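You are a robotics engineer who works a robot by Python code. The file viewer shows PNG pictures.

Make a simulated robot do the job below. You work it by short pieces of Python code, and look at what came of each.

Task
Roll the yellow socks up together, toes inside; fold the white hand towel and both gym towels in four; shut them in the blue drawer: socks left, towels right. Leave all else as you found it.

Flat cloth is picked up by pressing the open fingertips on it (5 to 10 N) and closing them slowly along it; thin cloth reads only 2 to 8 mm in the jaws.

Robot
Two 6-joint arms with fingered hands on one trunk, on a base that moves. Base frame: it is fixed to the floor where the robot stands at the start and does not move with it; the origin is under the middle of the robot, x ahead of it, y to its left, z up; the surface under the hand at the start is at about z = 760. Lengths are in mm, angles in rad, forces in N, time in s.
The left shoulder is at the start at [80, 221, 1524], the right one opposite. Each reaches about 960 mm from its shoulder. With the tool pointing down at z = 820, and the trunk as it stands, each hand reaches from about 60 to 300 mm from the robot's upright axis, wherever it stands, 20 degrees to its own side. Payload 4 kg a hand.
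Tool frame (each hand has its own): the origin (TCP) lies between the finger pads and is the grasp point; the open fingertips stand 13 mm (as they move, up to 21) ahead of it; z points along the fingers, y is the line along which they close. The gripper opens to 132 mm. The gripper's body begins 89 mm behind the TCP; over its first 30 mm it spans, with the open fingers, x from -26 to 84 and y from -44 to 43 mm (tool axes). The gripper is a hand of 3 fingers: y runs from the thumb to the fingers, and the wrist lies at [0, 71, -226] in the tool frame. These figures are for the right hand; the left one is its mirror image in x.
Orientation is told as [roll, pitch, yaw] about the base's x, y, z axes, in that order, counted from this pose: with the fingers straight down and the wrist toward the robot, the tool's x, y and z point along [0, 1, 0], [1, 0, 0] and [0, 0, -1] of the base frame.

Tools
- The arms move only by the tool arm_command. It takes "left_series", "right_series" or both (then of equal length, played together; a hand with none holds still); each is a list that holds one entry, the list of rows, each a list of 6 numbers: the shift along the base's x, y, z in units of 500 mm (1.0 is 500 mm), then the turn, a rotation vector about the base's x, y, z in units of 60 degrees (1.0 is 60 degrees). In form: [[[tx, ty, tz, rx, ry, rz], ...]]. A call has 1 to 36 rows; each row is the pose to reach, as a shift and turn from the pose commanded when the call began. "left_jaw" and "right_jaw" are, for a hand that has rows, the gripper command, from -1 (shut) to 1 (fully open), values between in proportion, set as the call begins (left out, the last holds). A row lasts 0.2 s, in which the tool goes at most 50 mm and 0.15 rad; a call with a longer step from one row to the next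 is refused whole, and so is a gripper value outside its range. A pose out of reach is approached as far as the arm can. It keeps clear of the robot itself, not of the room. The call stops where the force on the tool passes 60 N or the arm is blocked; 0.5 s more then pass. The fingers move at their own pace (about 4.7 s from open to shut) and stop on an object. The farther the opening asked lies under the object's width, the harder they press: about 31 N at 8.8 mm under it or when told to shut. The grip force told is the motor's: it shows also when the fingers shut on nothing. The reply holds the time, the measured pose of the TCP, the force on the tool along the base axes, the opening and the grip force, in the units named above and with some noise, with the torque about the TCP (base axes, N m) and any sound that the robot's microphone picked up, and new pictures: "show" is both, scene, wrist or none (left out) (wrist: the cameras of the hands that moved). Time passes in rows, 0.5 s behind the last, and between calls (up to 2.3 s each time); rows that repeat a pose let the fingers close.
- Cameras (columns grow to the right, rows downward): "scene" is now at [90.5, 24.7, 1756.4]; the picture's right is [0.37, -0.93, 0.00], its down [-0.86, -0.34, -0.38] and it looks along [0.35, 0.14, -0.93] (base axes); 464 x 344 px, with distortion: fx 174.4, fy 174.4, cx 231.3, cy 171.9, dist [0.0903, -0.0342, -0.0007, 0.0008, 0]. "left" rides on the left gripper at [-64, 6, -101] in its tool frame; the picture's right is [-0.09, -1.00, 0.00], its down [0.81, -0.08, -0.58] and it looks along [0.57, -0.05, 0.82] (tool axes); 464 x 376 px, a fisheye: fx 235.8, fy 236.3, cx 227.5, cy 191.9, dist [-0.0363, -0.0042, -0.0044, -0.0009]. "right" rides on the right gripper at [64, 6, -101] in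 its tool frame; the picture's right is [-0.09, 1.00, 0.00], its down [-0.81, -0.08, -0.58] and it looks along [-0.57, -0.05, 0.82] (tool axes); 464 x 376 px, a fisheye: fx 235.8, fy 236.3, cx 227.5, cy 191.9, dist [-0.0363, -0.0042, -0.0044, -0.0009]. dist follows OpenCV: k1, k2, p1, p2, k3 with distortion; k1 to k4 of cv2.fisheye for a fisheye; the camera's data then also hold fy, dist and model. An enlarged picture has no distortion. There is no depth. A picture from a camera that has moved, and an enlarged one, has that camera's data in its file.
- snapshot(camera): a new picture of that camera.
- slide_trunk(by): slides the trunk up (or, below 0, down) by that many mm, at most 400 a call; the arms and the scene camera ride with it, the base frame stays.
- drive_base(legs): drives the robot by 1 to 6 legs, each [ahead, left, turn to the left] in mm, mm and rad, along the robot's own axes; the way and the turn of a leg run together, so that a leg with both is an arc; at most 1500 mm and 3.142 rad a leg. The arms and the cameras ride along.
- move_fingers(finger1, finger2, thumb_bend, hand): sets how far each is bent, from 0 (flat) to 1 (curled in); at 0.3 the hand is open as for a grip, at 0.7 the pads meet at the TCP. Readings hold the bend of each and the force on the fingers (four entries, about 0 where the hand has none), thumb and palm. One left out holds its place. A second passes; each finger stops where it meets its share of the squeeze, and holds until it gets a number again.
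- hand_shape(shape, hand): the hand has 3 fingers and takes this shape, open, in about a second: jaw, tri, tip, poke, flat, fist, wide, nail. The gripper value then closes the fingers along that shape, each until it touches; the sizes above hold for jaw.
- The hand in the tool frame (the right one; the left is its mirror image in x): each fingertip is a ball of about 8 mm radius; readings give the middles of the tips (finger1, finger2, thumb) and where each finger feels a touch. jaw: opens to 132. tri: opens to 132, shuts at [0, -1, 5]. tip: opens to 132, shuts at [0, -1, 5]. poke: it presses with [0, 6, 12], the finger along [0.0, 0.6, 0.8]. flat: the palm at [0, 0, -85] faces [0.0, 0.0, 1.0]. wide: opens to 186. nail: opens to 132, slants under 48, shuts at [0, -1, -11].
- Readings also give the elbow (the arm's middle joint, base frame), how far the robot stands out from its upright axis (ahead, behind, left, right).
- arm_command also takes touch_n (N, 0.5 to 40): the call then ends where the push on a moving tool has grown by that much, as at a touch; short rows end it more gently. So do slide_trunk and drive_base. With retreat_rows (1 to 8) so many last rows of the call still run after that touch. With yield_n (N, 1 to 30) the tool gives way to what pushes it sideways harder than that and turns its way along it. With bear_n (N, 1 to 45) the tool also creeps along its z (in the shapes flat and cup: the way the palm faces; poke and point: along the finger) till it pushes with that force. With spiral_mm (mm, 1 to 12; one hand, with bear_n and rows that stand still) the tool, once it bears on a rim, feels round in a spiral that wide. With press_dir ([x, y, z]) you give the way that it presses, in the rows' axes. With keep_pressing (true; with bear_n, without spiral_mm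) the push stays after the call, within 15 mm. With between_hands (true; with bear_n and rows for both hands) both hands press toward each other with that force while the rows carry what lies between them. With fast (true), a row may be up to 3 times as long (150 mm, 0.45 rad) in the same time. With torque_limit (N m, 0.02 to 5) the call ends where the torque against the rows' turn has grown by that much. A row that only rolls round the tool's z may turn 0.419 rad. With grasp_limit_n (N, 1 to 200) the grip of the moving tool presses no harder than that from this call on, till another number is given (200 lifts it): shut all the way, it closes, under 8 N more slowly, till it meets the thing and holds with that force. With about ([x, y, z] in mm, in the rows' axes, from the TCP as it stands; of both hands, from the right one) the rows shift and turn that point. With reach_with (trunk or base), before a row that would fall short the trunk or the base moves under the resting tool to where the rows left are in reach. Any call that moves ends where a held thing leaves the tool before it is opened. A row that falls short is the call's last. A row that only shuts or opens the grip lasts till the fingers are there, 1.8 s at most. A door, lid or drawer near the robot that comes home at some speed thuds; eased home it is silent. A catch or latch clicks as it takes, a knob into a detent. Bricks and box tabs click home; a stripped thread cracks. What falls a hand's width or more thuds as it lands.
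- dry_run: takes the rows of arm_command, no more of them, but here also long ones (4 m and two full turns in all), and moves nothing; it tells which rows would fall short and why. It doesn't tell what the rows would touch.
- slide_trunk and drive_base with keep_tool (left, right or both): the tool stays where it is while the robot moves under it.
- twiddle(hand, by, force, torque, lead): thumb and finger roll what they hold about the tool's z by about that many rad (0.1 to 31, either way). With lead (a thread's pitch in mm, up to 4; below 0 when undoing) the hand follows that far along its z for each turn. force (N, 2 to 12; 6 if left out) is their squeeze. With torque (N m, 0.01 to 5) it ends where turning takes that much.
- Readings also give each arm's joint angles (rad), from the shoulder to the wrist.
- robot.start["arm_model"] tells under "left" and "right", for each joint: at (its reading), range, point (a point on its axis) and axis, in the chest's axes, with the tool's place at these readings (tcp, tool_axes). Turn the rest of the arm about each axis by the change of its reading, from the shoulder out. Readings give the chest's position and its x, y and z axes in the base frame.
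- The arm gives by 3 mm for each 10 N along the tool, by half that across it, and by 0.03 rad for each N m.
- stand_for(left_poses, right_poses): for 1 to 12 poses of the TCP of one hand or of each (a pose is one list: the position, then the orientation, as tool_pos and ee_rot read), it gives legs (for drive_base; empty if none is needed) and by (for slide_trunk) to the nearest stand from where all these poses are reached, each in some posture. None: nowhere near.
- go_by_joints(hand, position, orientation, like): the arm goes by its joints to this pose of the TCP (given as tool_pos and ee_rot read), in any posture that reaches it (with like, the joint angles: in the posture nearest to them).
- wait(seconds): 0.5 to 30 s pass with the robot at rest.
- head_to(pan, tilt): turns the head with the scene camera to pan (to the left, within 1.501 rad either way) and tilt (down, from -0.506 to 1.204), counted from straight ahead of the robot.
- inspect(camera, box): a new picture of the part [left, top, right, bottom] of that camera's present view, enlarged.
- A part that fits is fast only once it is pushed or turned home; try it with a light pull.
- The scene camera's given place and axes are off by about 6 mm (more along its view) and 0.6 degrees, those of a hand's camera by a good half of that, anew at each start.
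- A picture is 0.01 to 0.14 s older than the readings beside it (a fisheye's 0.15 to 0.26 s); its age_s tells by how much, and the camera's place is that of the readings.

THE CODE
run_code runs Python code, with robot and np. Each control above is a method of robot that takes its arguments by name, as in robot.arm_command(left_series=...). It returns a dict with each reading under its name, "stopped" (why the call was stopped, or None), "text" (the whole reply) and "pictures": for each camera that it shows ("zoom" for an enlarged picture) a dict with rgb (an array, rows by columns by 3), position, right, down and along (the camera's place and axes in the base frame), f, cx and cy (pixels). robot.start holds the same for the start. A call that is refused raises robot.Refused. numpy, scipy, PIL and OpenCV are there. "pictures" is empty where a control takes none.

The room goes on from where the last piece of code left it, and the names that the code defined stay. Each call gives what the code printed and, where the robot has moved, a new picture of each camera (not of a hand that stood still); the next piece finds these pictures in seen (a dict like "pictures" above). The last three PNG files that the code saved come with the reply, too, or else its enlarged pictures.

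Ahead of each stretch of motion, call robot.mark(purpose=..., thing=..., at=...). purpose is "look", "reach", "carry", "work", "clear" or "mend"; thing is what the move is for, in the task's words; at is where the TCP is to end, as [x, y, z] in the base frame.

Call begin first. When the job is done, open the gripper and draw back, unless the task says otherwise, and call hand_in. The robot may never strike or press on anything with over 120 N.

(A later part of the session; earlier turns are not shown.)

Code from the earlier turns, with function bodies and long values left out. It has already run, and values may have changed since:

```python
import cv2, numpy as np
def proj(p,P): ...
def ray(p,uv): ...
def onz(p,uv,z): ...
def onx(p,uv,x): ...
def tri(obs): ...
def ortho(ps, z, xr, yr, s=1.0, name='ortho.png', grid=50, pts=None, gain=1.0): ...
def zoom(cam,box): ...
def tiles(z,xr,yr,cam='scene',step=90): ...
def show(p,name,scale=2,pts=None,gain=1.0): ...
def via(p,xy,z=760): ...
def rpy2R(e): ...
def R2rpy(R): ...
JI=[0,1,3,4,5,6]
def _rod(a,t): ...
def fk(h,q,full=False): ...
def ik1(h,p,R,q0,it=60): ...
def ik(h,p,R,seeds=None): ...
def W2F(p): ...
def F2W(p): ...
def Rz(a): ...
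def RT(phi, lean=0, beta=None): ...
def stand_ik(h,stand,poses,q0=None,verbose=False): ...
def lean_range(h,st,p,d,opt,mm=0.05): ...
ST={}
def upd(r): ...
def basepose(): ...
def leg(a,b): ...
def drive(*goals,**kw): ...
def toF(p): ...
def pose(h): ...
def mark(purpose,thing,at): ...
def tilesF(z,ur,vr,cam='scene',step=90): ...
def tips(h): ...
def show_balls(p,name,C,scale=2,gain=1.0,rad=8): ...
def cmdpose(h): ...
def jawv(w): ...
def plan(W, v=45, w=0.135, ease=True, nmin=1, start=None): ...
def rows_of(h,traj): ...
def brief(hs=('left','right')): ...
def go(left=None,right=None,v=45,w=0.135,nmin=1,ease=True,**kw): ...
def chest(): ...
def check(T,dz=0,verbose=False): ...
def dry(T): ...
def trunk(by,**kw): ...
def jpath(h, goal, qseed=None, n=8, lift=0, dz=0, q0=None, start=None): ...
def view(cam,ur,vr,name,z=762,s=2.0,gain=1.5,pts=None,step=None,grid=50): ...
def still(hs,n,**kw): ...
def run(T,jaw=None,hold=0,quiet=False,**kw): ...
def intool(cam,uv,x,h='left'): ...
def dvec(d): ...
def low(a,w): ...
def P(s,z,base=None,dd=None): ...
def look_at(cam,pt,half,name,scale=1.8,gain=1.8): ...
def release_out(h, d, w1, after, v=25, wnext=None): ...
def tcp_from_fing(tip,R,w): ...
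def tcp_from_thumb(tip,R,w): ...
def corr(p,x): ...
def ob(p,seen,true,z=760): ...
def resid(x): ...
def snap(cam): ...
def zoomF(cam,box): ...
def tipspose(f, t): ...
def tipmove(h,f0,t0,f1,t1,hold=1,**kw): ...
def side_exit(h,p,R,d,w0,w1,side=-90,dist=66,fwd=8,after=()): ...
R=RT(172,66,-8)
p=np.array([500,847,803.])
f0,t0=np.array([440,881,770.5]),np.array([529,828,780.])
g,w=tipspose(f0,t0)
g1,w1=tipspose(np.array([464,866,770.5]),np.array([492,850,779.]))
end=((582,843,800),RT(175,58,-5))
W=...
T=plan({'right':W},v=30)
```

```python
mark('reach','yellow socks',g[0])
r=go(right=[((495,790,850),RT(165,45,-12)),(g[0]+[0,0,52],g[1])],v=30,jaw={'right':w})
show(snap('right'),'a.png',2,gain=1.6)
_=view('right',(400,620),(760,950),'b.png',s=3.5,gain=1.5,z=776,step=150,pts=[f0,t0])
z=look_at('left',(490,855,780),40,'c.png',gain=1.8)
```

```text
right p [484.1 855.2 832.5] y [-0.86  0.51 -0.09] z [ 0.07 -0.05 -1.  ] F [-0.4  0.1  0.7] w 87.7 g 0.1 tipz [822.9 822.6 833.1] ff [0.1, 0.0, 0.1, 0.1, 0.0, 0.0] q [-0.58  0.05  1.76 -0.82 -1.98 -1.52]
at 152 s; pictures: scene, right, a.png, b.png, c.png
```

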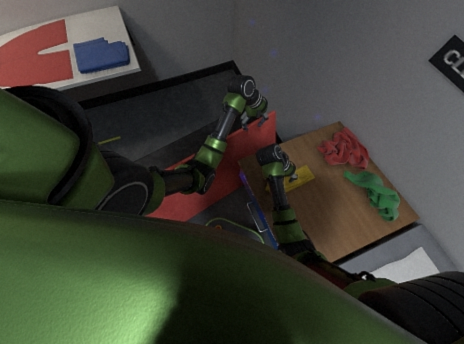

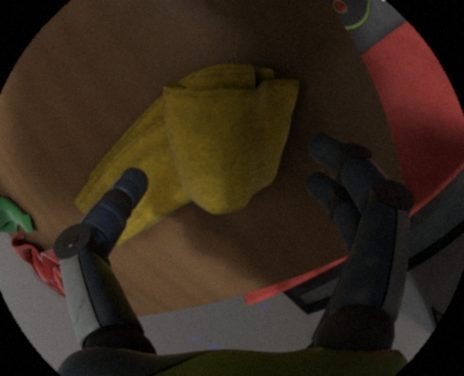

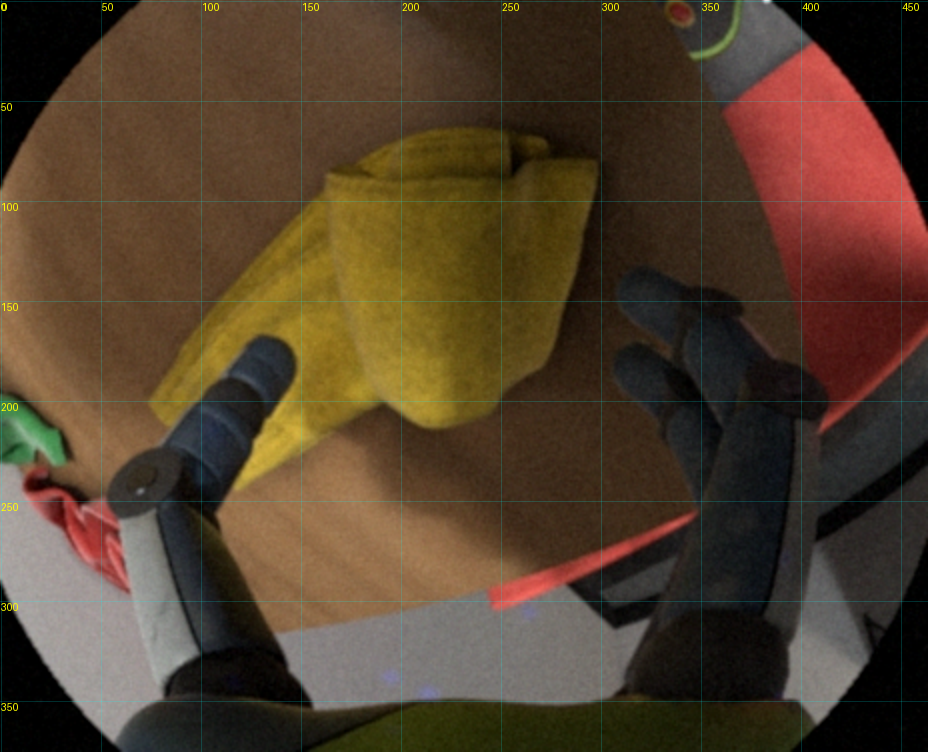

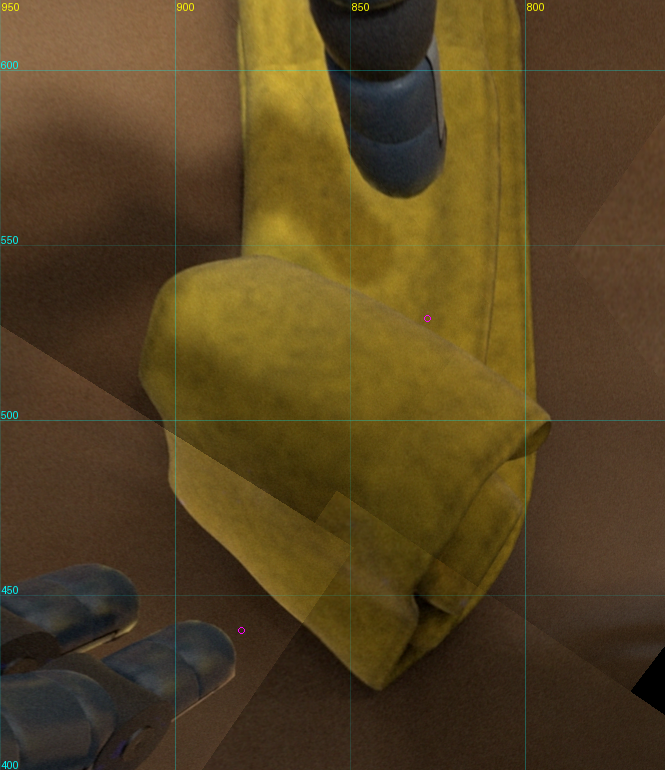

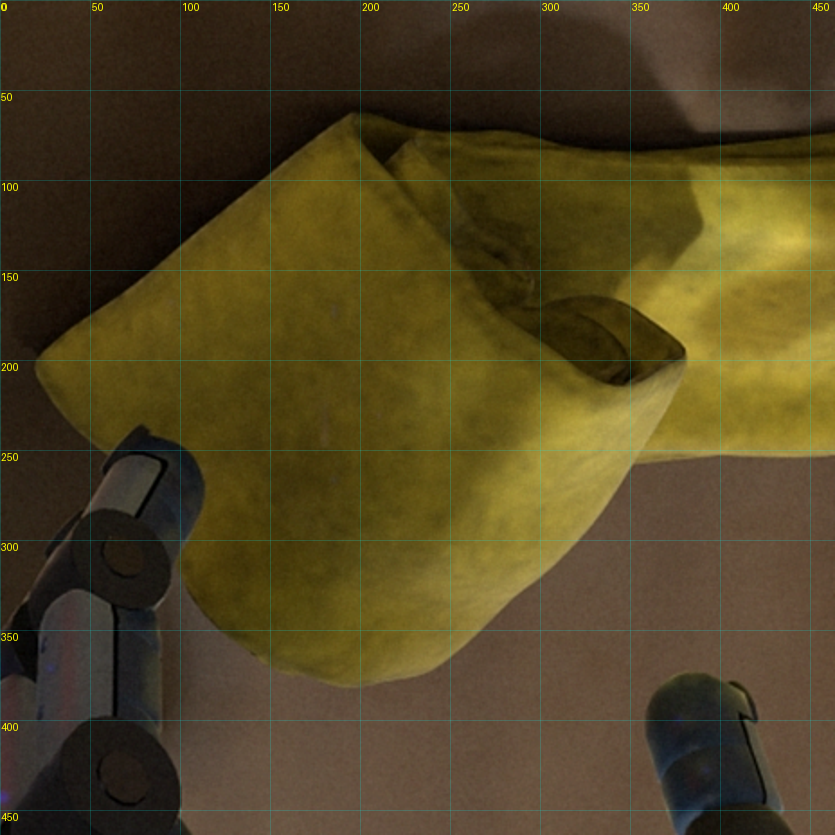

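```python
f0,t0=np.array([440,880,770.]),np.array([532,824,790.])
f1,t1=np.array([464,865.5,770.]),np.array([494,847.5,783.])
g,w=tipspose(f0,t0); g1,w1=tipspose(f1,t1); print(w,w1)
T=plan({'right':[(g[0]+[0,0,25],g[1]),g,g1]},v=15); check(T)
r=go(right=[g],v=12,jaw={'right':w})
mark('work','yellow socks',(582,843,800))
r=tipmove('right',f0,t0,f1,t1,grasp_limit_n=8)
print(ST['right_fingertips'])
show(snap('right'),'a.png',2,gain=1.6)
z=look_at('left',(485,855,780),40,'c.png',gain=1.8)
```

```text
93.54451150103323 21.322915213043046
 check right rows 6 margin 0.04 at 5 err 0.000 maxdq 0.09 q end [-0.71  0.12  1.43 -1.   -1.97 -1.3 ]
  right p [485.1 853.5 785.4] y [-0.84  0.51 -0.18] z [ 0.15 -0.1  -0.98] F [-0.1  0.8  0.6] w 93.3 g 0.0 tipz [769.5 769.7 791.5] ff [0.0, 0.0, 0.0, 0.1, 0.0, 0.0] q [-0.62  0.06  1.59 -0.86 -1.92 -1.38]
  right p [477.7 858.  781.7] y [-0.8   0.49 -0.35] z [ 0.3  -0.18 -0.94] F [0.1 0.8 0.6] w 16.3 g 1.1 tipz [770.4 771.5 784. ] ff [0.1, 0.0, 0.0, 0.1, 0.0, 0.1] q [-0.71  0.11  1.44 -1.   -1.98 -1.31]
[[12.2, 18.6, 5.2], [-11.3, 16.0, 4.9], [0.8, -15.8, 3.4]]
at 157 s; pictures: scene, right, a.png, c.png
```

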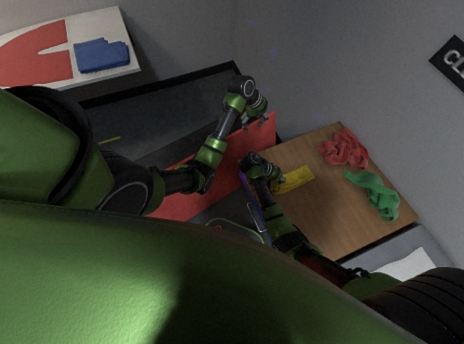

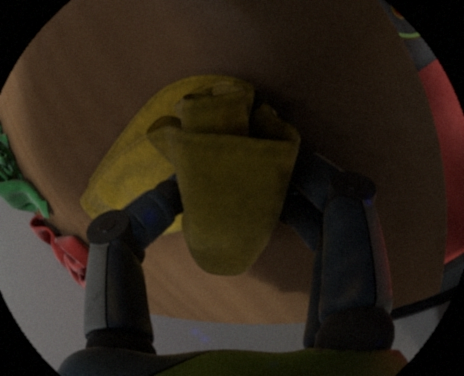

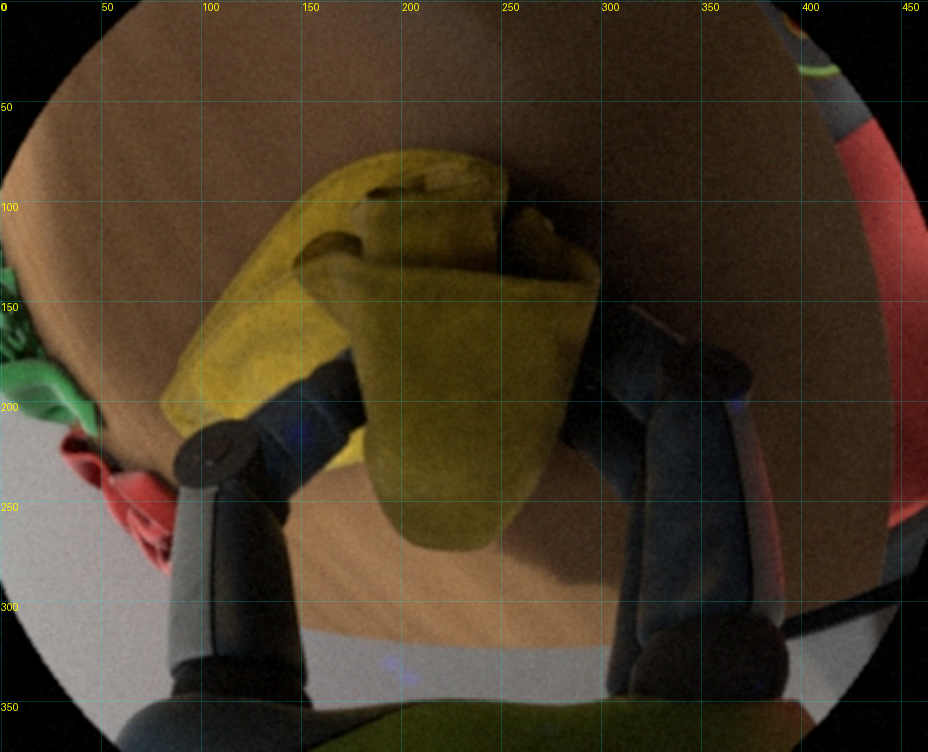

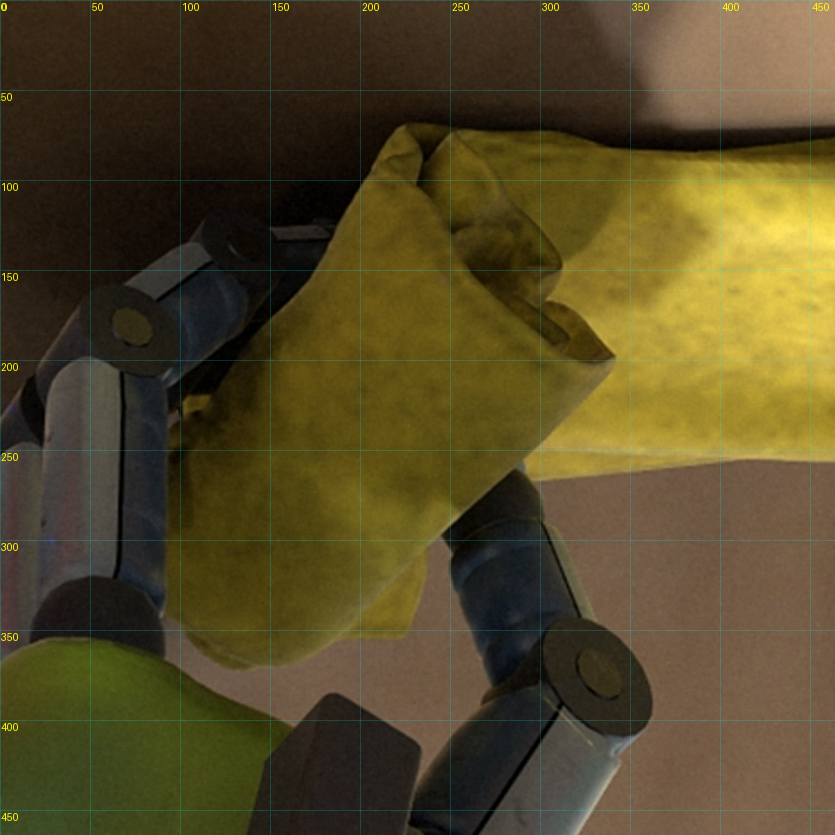

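```python
p,R=cmdpose('right')
r=run({'right':[(p,R)]*3},jaw={'right':0},grasp_limit_n=8)
T=plan({'right':[((490,853,810),RT(156,0,-24)),((526,846,834),RT(170,30,-10)),((560,842,820),RT(178,50,-2)),((574,840,801),RT(180,60,0))]},v=20,w=0.11); check(T)
r=run(T)
show(snap('right'),'a.png',2,gain=1.6)
z=look_at('left',(555,850,780),48,'c.png',gain=1.8)
Sz=view('scene',(450,720),(760,940),'b.png',s=3,gain=1.5,z=780,step=35)
```

```text
note: ['left_mean force: [-0.4, -0.47, -0.31]', 'right_mean force: [-0.12, 0.62, 0.64]']
  right p [477.8 858.3 781.7] y [-0.8   0.48 -0.35] z [ 0.3  -0.18 -0.94] F [-0.1  0.6  0.7] w 15.1 g 8.3 tipz [772.1 771.7 783.8] ff [0.1, 0.0, 0.1, 0.0, 0.0, 0.0] q [-0.71  0.11  1.44 -1.   -1.98 -1.31]
 check right rows 15 margin 0.06 at 0 err 0.000 maxdq 0.19 q end [ 0.11  0.43  1.02  0.22 -1.72 -2.46]
  right p [574.4 839.8 801.5] y [-0.5  -0.    0.87] z [-0.87 -0.01 -0.5 ] F [ 2.3 -0.9  0. ] w 14.6 g 7.8 tipz [812.5 812.1 789.7] ff [0.1, 0.0, 0.0, 0.1, 0.0, 0.0] q [ 0.12  0.42  1.04  0.22 -1.73 -2.47]
at 161 s; pictures: scene, right, a.png, c.png, b.png
```

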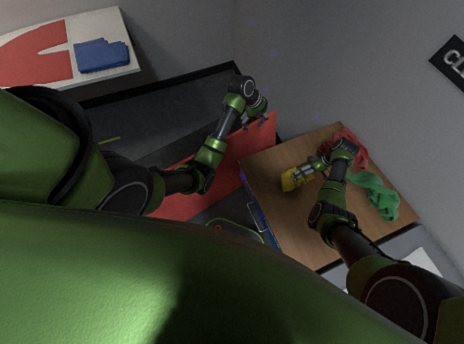

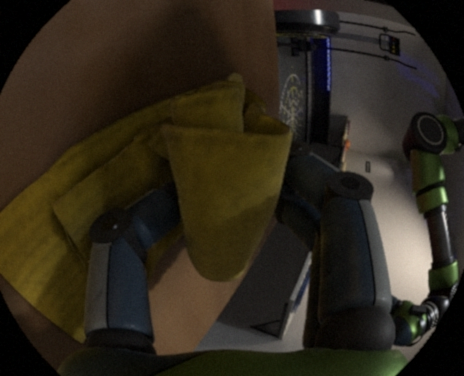

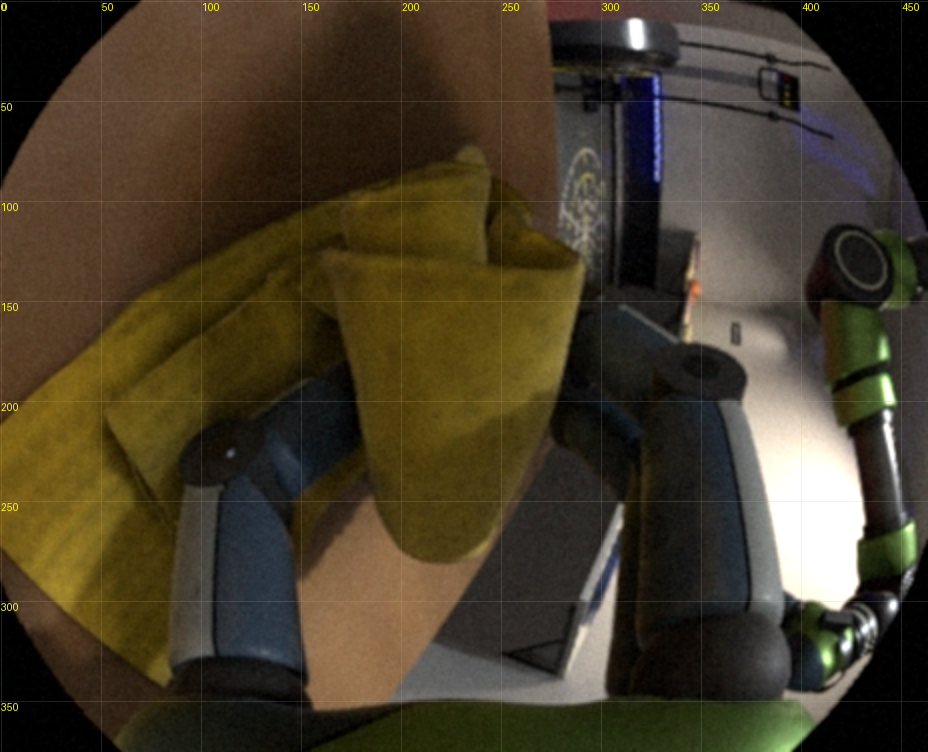

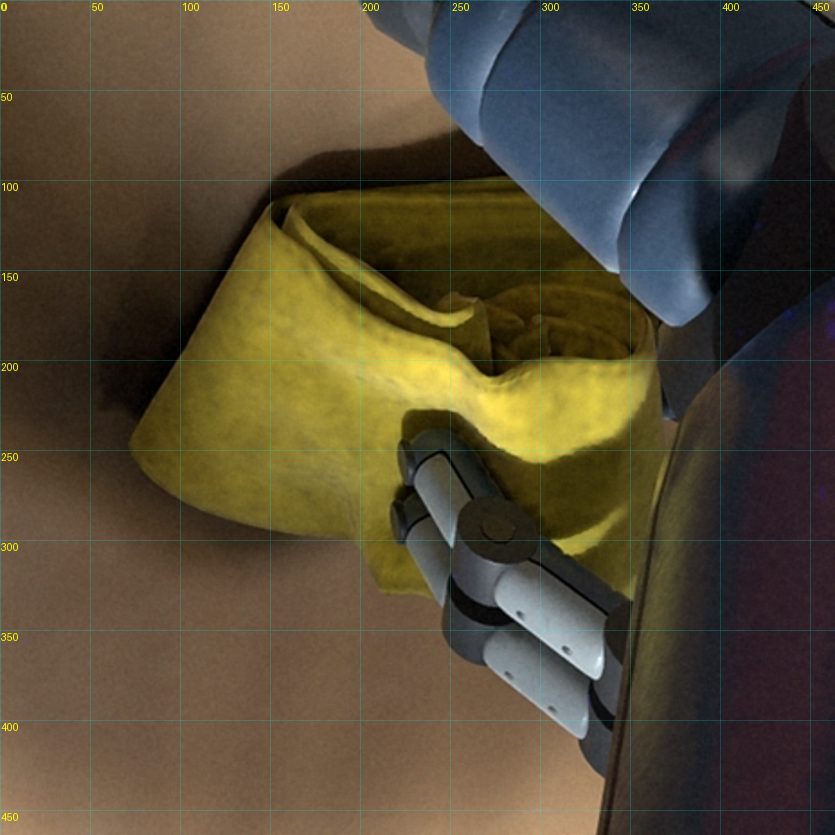

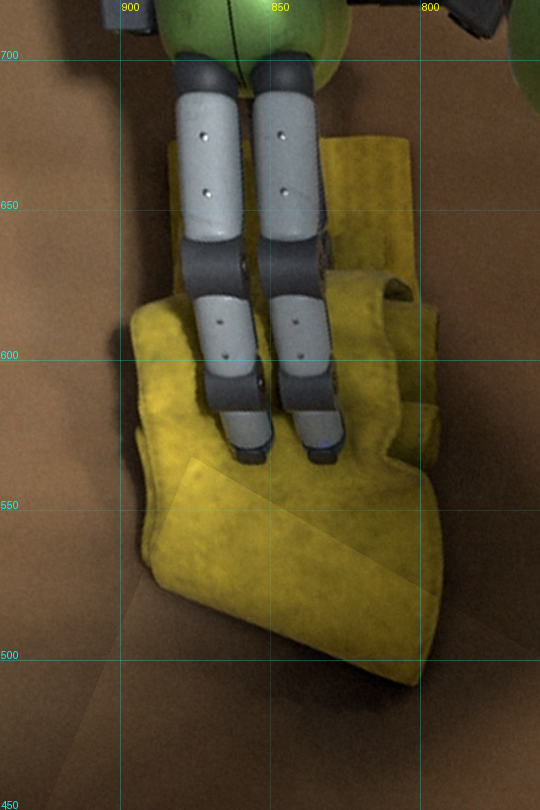

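```python
R=RT(180,71,0); p=np.array([564,840,808.])
T={'right':plan({'right':[(p,R)]},v=10,w=0.1)['right']}; T2=side_exit('right',p,R,0,12,44,fwd=-4,dist=68); check({'right':T['right']+T2['right']})
r=run(T,quiet=True)
mark('clear','yellow socks',p+dvec(-90)*66+[0,0,20])
r=run(T2,jaw={'right':44})
show(snap('right'),'a.png',2,gain=1.6)
z=look_at('left',(555,850,780),48,'c.png',gain=1.8)
Sz=view('scene',(450,720),(760,940),'b.png',s=3,gain=1.5,z=780,step=35)
```

```text
check right rows 13 margin 0.08 at 12 err 0.000 maxdq 0.13 q end [ 0.23  0.33  1.15  0.29 -1.93 -2.54]
  right p [555.3 772.5 826.9] y [-0.33 -0.    0.94] z [-0.94 -0.   -0.33] F [ 3.5 -0.6  0. ] w 45.1 g 0.1 tipz [853.8 853.9 795. ] ff [0.0, 0.0, 0.1, 0.0, 0.1, 0.1] q [ 0.24  0.32  1.17  0.29 -1.94 -2.55]
at 166 s; pictures: scene, right, a.png, c.png, b.png
```

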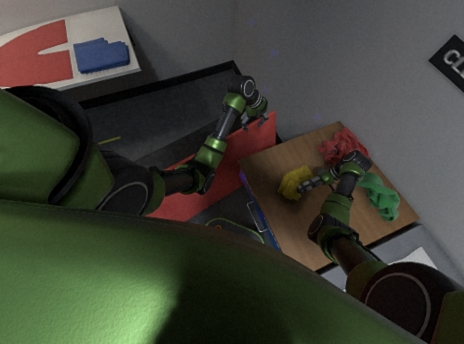

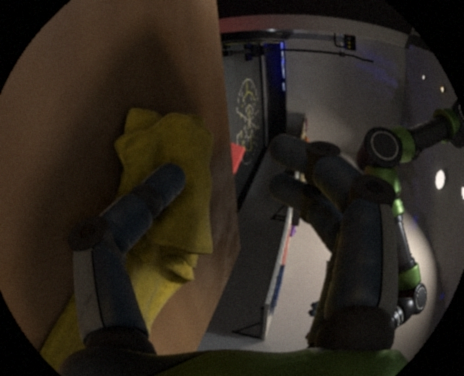

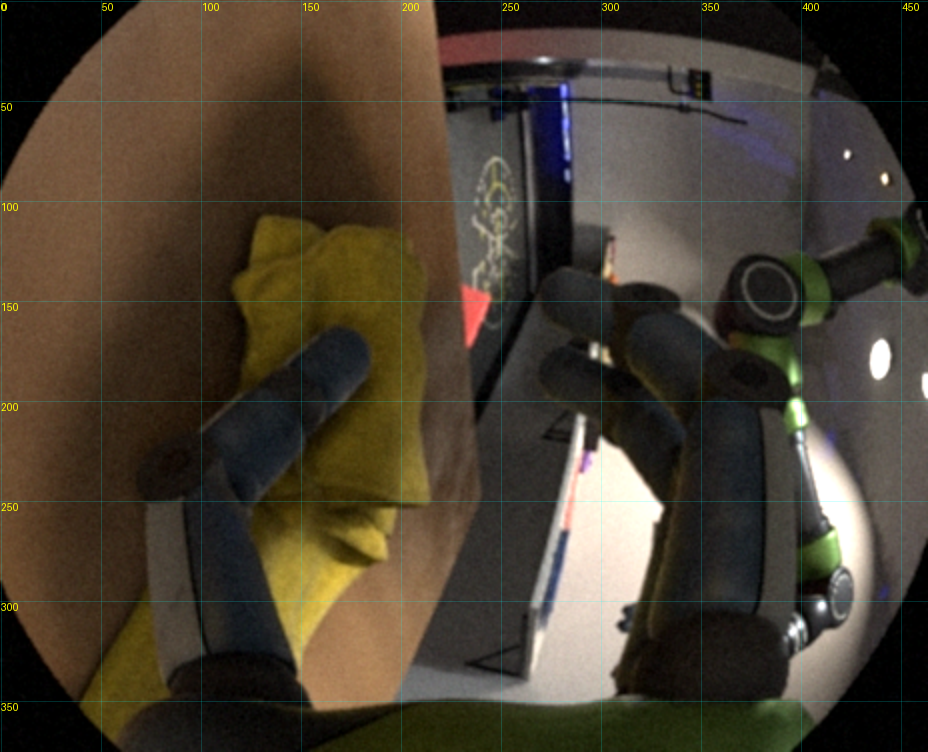

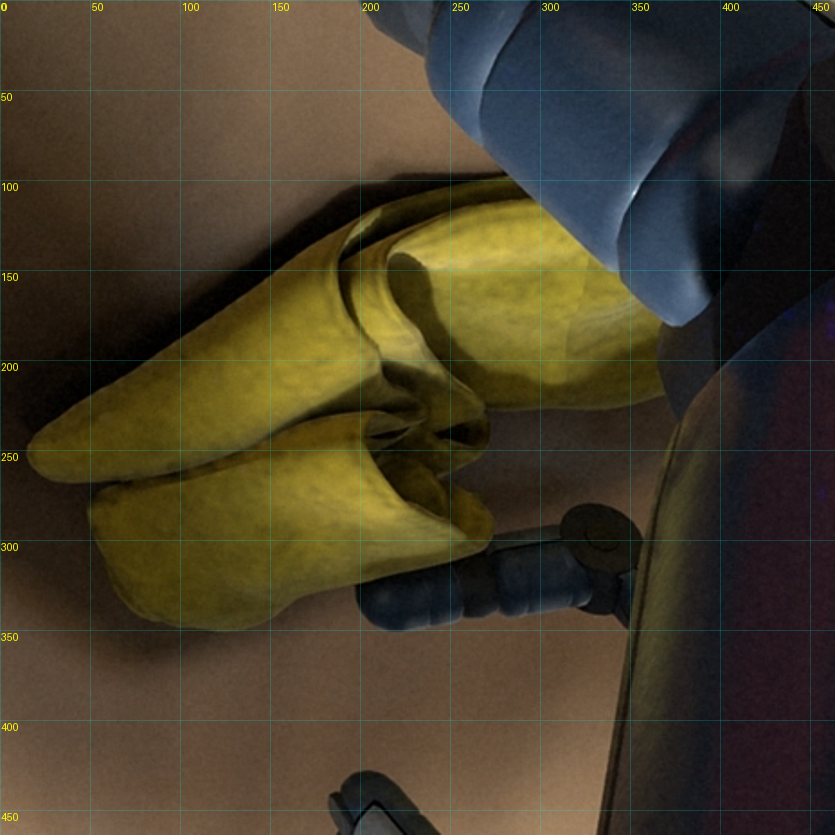

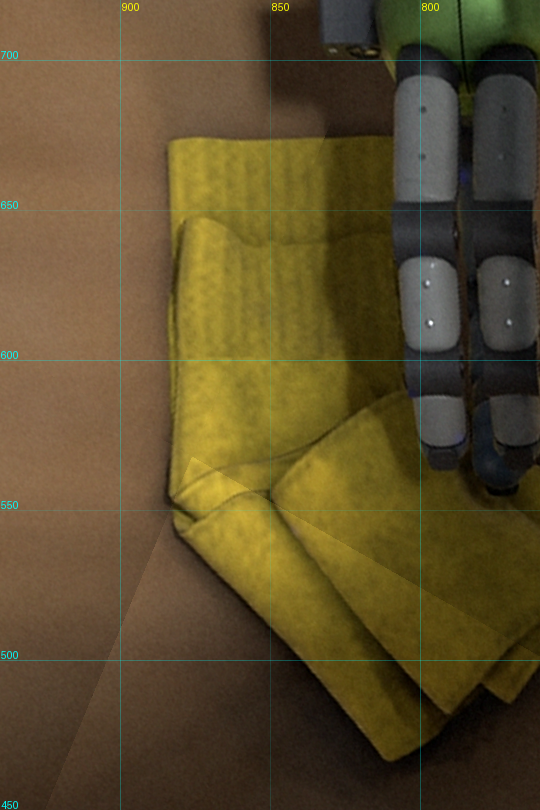

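```python
brief()
Sz=view('scene',(440,720),(680,920),'a.png',s=3,gain=1.5,z=775,step=35)
_=view('left',(440,720),(680,920),'b.png',s=3,gain=1.8,z=775,step=60)
z=look_at('right',(540,790,778),90,'c.png',gain=1.8)
```

```text
  left p [ 460.3 1119.6  930. ] y [-0.98  0.21  0.  ] z [-0.  0. -1.] F [-0.6 -0.5 -0.3] w 45.6 g 0.0 tipz [924.  924.8 925.5] ff [0.0, 0.0, 0.0, 0.0, 0.0, 0.0] q [-0.1   0.35  1.67  0.52 -1.54  2.36]
  right p [555.3 772.5 826.9] y [-0.33 -0.    0.94] z [-0.94 -0.   -0.33] F [ 3.5 -0.6  0. ] w 45.1 g 0.1 tipz [853.8 853.9 795. ] ff [0.0, 0.0, 0.1, 0.0, 0.1, 0.1] q [ 0.24  0.32  1.17  0.29 -1.94 -2.55]
at 166 s; pictures: a.png, b.png, c.png
```

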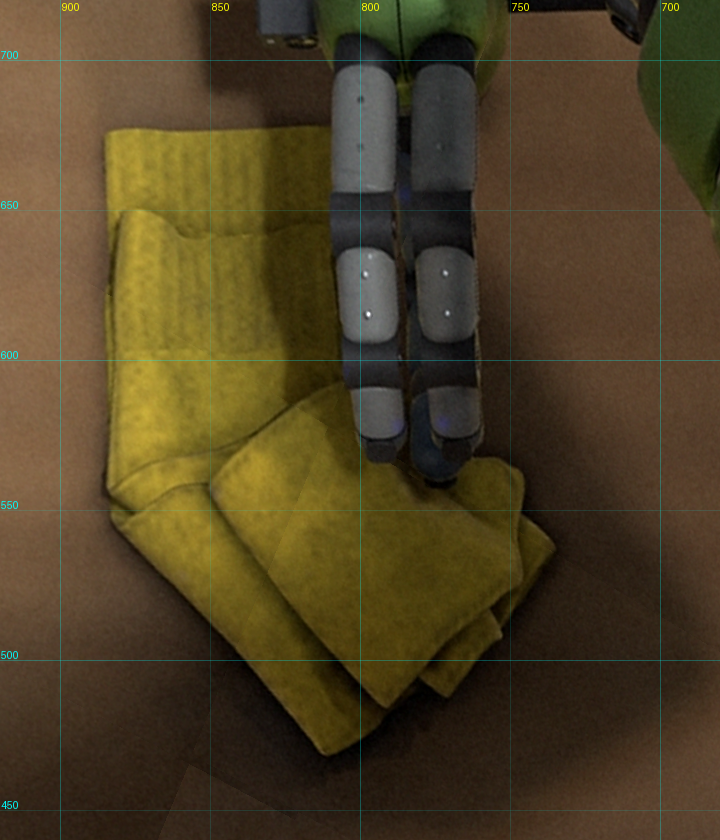

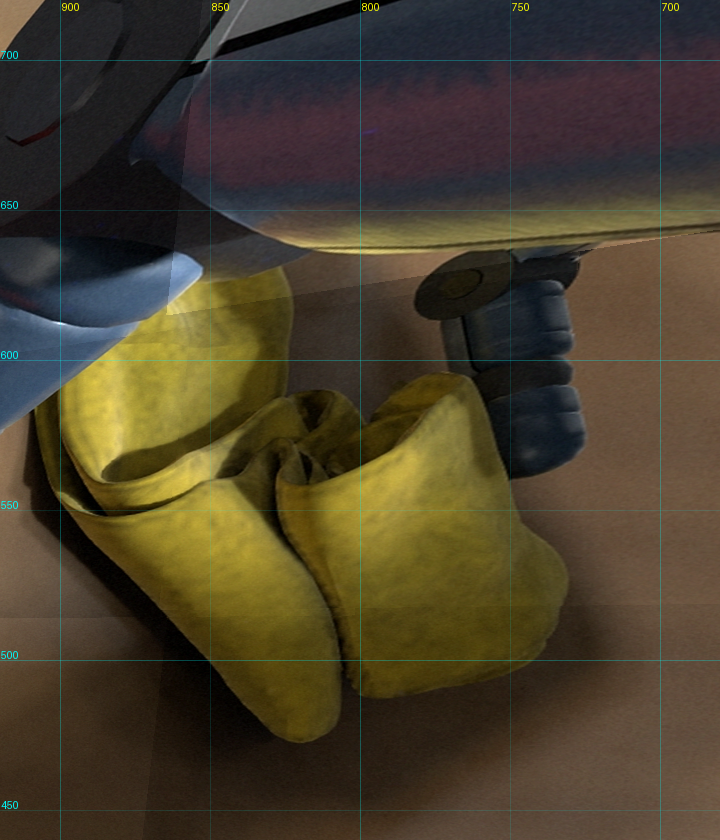

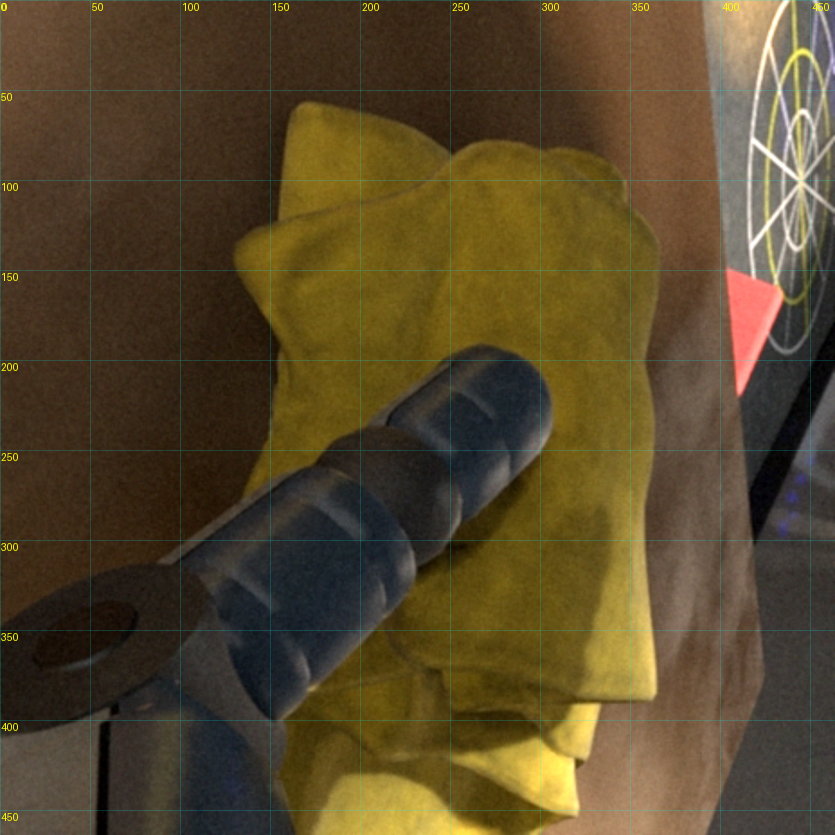

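```python
mark('mend','yellow socks',(527,794,860))
W={'right':[((590,765,850),RT(180,62,0)),((650,715,880),RT(172,30,0)),((690,640,880),RT(163))],
   'left':[((465,1100,930),RT(165)),((490,980,915),RT(150)),((520,810,865),RT(130))]}
T=plan(W,v=40); check(T); dry(T)
r=run(T,jaw={'left':72,'right':50})
Sz=view('scene',(440,720),(680,920),'a.png',s=3,gain=1.5,z=780,step=35)
_=view('left',(440,720),(680,920),'b.png',s=3,gain=1.8,z=780,step=120)
z=look_at('right',(530,790,778),45,'c.png',gain=1.8)
```

```text
check right rows 11 margin 0.05 at 1 err 0.000 maxdq 0.13 q end [ 0.32 -0.09  2.08 -0.47 -1.45 -2.45]
 check left rows 11 margin 0.43 at 3 err 0.000 maxdq 0.08 q end [-0.7   0.24  1.63  0.56 -1.45  2.23]
 dry: every row is in reach
left fingertips at the last pose, as now bent (base frame): [[339.0, 923.0, 859.0], [324.0, 905.0, 860.0], [381.0, 874.0, 861.0]]
right fingertips at the last pose, as now bent (base frame): [[524.0, 751.0, 876.0], [527.0, 775.0, 876.0], [587.0, 757.0, 877.0]]
  right p [691.1 640.  880.7] y [-0.96  0.29  0.  ] z [-0. -0. -1.] F [-0.8  0.7 -0.2] w 50.0 g 0.1 tipz [874.9 876.  876.6] ff [0.0, 0.0, 0.0, 0.0, 0.0, 0.0] q [ 0.33 -0.09  2.08 -0.47 -1.46 -2.45]
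  left p [520.8 809.7 865.2] y [-0.64  0.77 -0.  ] z [ 0. -0. -1.] F [-0.9 -0.2  0. ] w 71.6 g 0.1 tipz [859.3 860.1 861.4] ff [0.0, 0.1, 0.0, 0.0, 0.0, 0.0] q [-0.7   0.24  1.64  0.56 -1.45  2.23]
at 169 s; pictures: scene, right, left, a.png, b.png, c.png
```

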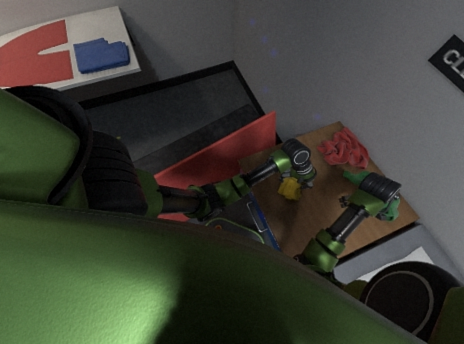

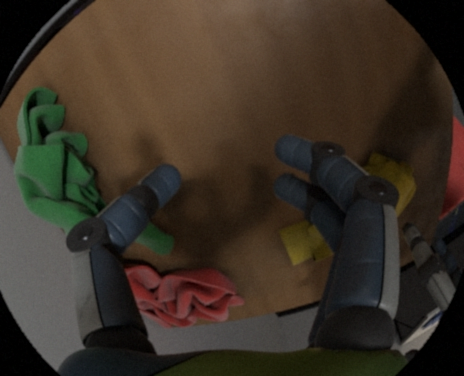

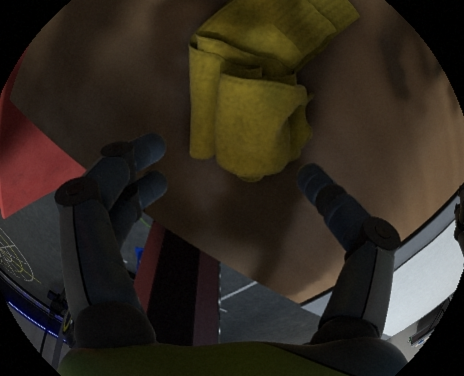

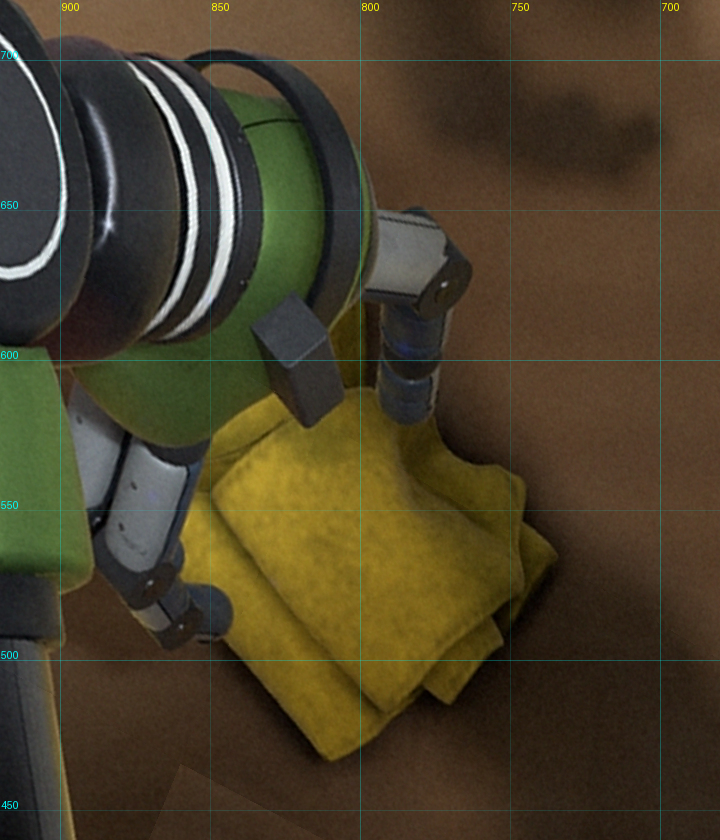

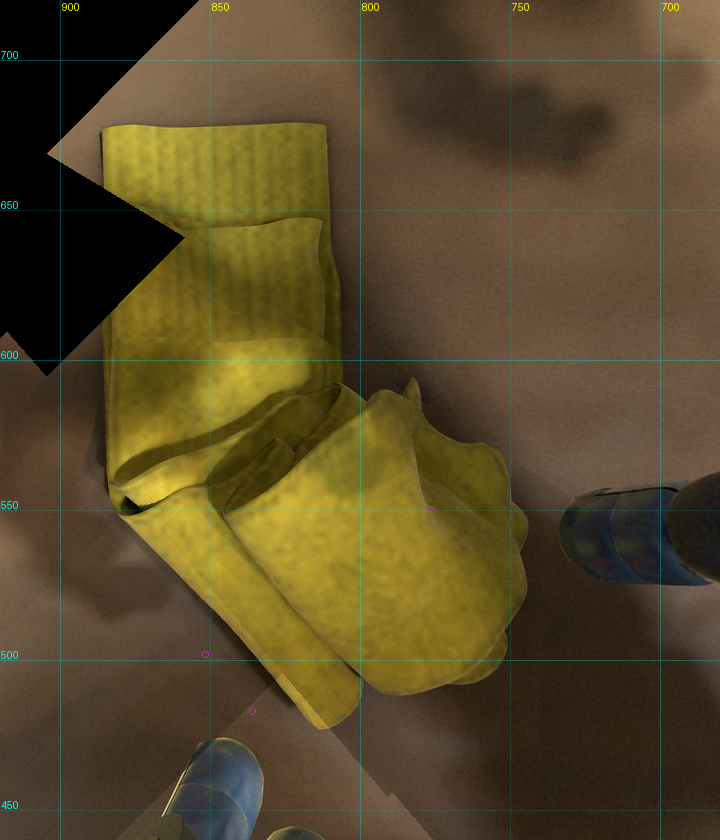

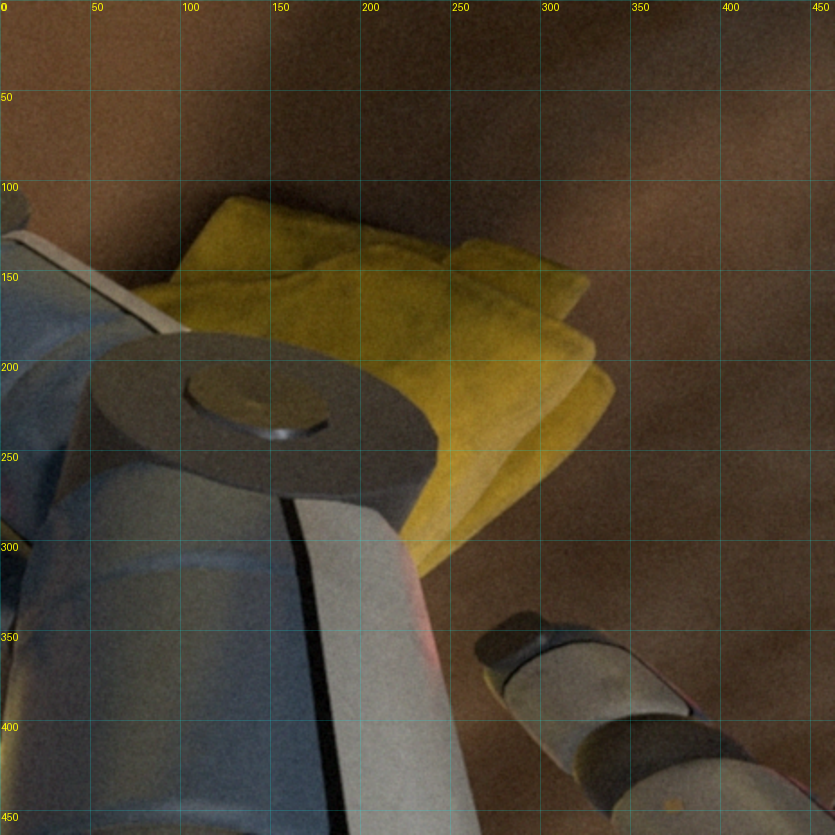

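```python
z=look_at('left',(550,815,780),70,'a.png',gain=2.4,scale=2)
z=look_at('scene',(520,785,778),15,'b.png',gain=1.9,scale=2)
```

```text
at 169 s; pictures: a.png, b.png
```

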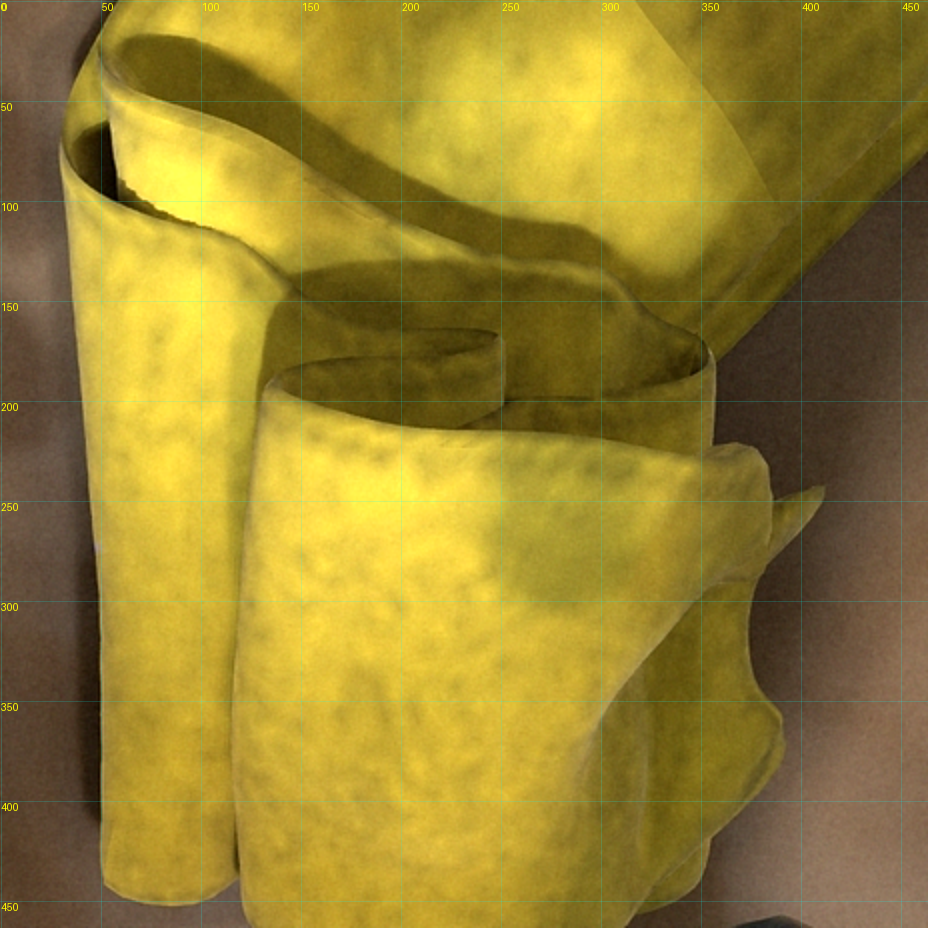

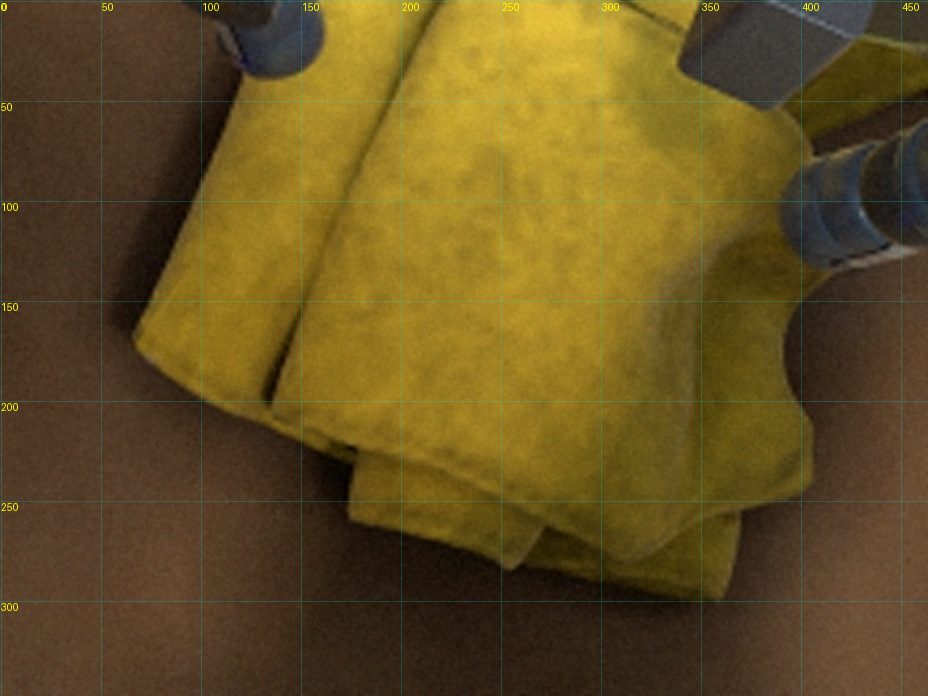

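```python
def lean_rng2(h,st,p,d,off,mm=0.04):
    phi=d+off
    m,qs=stand_ik(h,st,[(p,RT(phi,0,d))])
    if m<0: return None
    out=[]
    for sg in (-1,1):
        q=qs[0]; a=0
        while -80<=a+sg*5<=90:
            m,qq=stand_ik(h,st,[(p,RT(phi,a+sg*5,d))],q)
            if m<mm or np.abs(qq[0]-q).max()>0.5: break
            q=qq[0]; a+=sg*5
        out.append(a)
    return tuple(out)
PP=((550,770,-50),(430,985,-55),(470,925,-55),(500,880,-40),(550,850,-10),(610,845,0))
for st in [(111.6,608.8,45.4,1380),(111.6,608.8,45.4,1300),(140,680,20,1300),(140,680,20,1380),(140,680,0,1300),(140,680,0,1400)]:
    print(st)
    for h,off in (('left',-90),('left',90),('right',-90),('right',90)):
        print('  ',h,off,[lean_rng2(h,st,(u,v,785),d,off) for u,v,d in PP])
```

```text
(111.6, 608.8, 45.4, 1380)
   left -90 [(-60, 30), (-10, 70), (-30, 60), (-55, 40), (-80, 20), (-80, 0)]
   left 90 [(-70, 5), None, None, None, (-80, 10), (-80, 0)]
   right -90 [(-80, 0), (-45, 55), (-55, 45), (-75, 15), (-30, 70), (-50, 55)]
   right 90 [None, None, None, None, None, None]
(111.6, 608.8, 45.4, 1300)
   left -90 [(-70, 45), (-20, 90), (-45, 75), (-65, 55), (-80, 30), (-80, 10)]
   left 90 [None, None, None, None, (-80, 20), (-80, 10)]
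   right -90 [(-80, 0), (-55, 65), (-75, 60), (-80, 20), (-40, 90), (-60, 70)]
   right 90 [None, None, None, None, None, None]
(140, 680, 20, 1300)
   left -90 [(-70, 60), (-20, 90), (-45, 90), (-65, 45), (-80, 5), (-80, 0)]
   left 90 [None, None, None, None, (-80, 0), (-80, 25)]
   right -90 [None, (-55, 65), (-70, 55), (-80, 10), (-50, 80), (-65, 60)]
   right 90 [None, None, None, None, None, None]
(140, 680, 20, 1380)
   left -90 [(-80, 45), (-20, 90), (-35, 80), (-55, 60), (-80, 40), (-80, 25)]
   left 90 [None, None, None, None, (-80, 40), (-80, 30)]
   right -90 [(-80, 0), (-40, 55), (-55, 45), (-75, 5), (-35, 65), (-55, 45)]
   right 90 [None, None, None, None, None, None]
(140, 680, 0, 1300)
   left -90 [(-65, 30), (-5, 90), (-25, 70), (-55, 30), (-80, 0), None]
   left 90 [None, None, None, None, (-80, 0), (-80, 10)]
   right -90 [None, (-45, 60), (-60, 50), None, (-55, 60), (-70, 40)]
   right 90 [None, None, None, None, None, None]
(140, 680, 0, 1400)
   left -90 [(-60, 55), (-5, 90), (-25, 85), (-45, 75), (-80, 20), (-80, 20)]
   left 90 [None, None, None, None, (-80, 20), (-80, 45)]
   right -90 [None, (-30, 45), (-40, 35), (-60, 0), (-40, 40), (-55, 25)]
   right 90 [None, None, (-5, 45), None, (0, 10), (-65, 0)]
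at 169 s; pictures: none, as the robot has not moved
```

```python
d=-51
goal=((528,788,860),RT(d-90))
o,Rb=chest(); sol=ik('left',(np.array(goal[0])-o)@Rb,Rb.T@goal[1]); print([(q[JI],m) for q,m in sol])
q1=[q for q,m in sol if q[5]<0][0]
W=jpath('left',goal,qseed=q1[JI],n=14,lift=30)
for p,R in W: print(np.round(p),np.round(R[:,2],2),np.round(R[:,1],2))
T=plan({'left':W}); check(T); dry(T)
```

```text
[(array([-0.95,  0.25,  1.61, -0.51, -1.37, -2.32]), np.float64(0.6336812345215665)), (array([-0.95,  0.25,  1.61,  2.63,  1.37,  0.82]), np.float64(0.2301957472820262))]
[545. 834. 872.] [ 0.17  0.18 -0.97] [-0.44  0.89  0.09]
[572. 850. 887.] [ 0.36  0.31 -0.88] [-0.22  0.94  0.24]
[599. 856. 907.] [ 0.54  0.36 -0.76] [-0.01  0.91  0.42]
[622. 850. 928.] [ 0.7   0.33 -0.63] [0.18 0.77 0.61]
[640. 836. 946.] [ 0.82  0.24 -0.52] [0.32 0.56 0.77]
[651. 814. 958.] [ 0.9   0.09 -0.44] [0.4  0.28 0.87]
[654. 788. 962.] [ 0.91 -0.08 -0.41] [ 0.41 -0.03  0.91]
[649. 763. 957.] [ 0.87 -0.25 -0.43] [ 0.34 -0.34  0.88]
[635. 743. 945.] [ 0.77 -0.38 -0.51] [ 0.22 -0.6   0.77]
[616. 731. 926.] [ 0.63 -0.45 -0.63] [ 0.04 -0.79  0.61]
[594. 730. 904.] [ 0.47 -0.45 -0.76] [-0.17 -0.89  0.43]
[570. 740. 884.] [ 0.3  -0.37 -0.88] [-0.39 -0.89  0.24]
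[547. 760. 868.] [ 0.13 -0.21 -0.97] [-0.6  -0.8   0.09]
[528. 788. 860.] [ 0.  0. -1.] [-0.78 -0.63 -0.  ]
 check left rows 39 margin 0.51 at 15 err 0.000 maxdq 0.12 q end [-0.95  0.25  1.61 -0.51 -1.37 -2.32]
 dry: left hand would fall short: row 23 (row 23: the arm would meet the other arm; short by 8.0 mm and 5.201 rad; another posture of the arm reaches the last pose; with reach_with the robot looks for a place from which the rows are in reach)
left fingertips at the last pose, as now bent (base frame): [[330.0, 848.0, 854.0], [349.0, 833.0, 855.0], [397.0, 909.0, 856.0]]
at 169 s; pictures: scene
```

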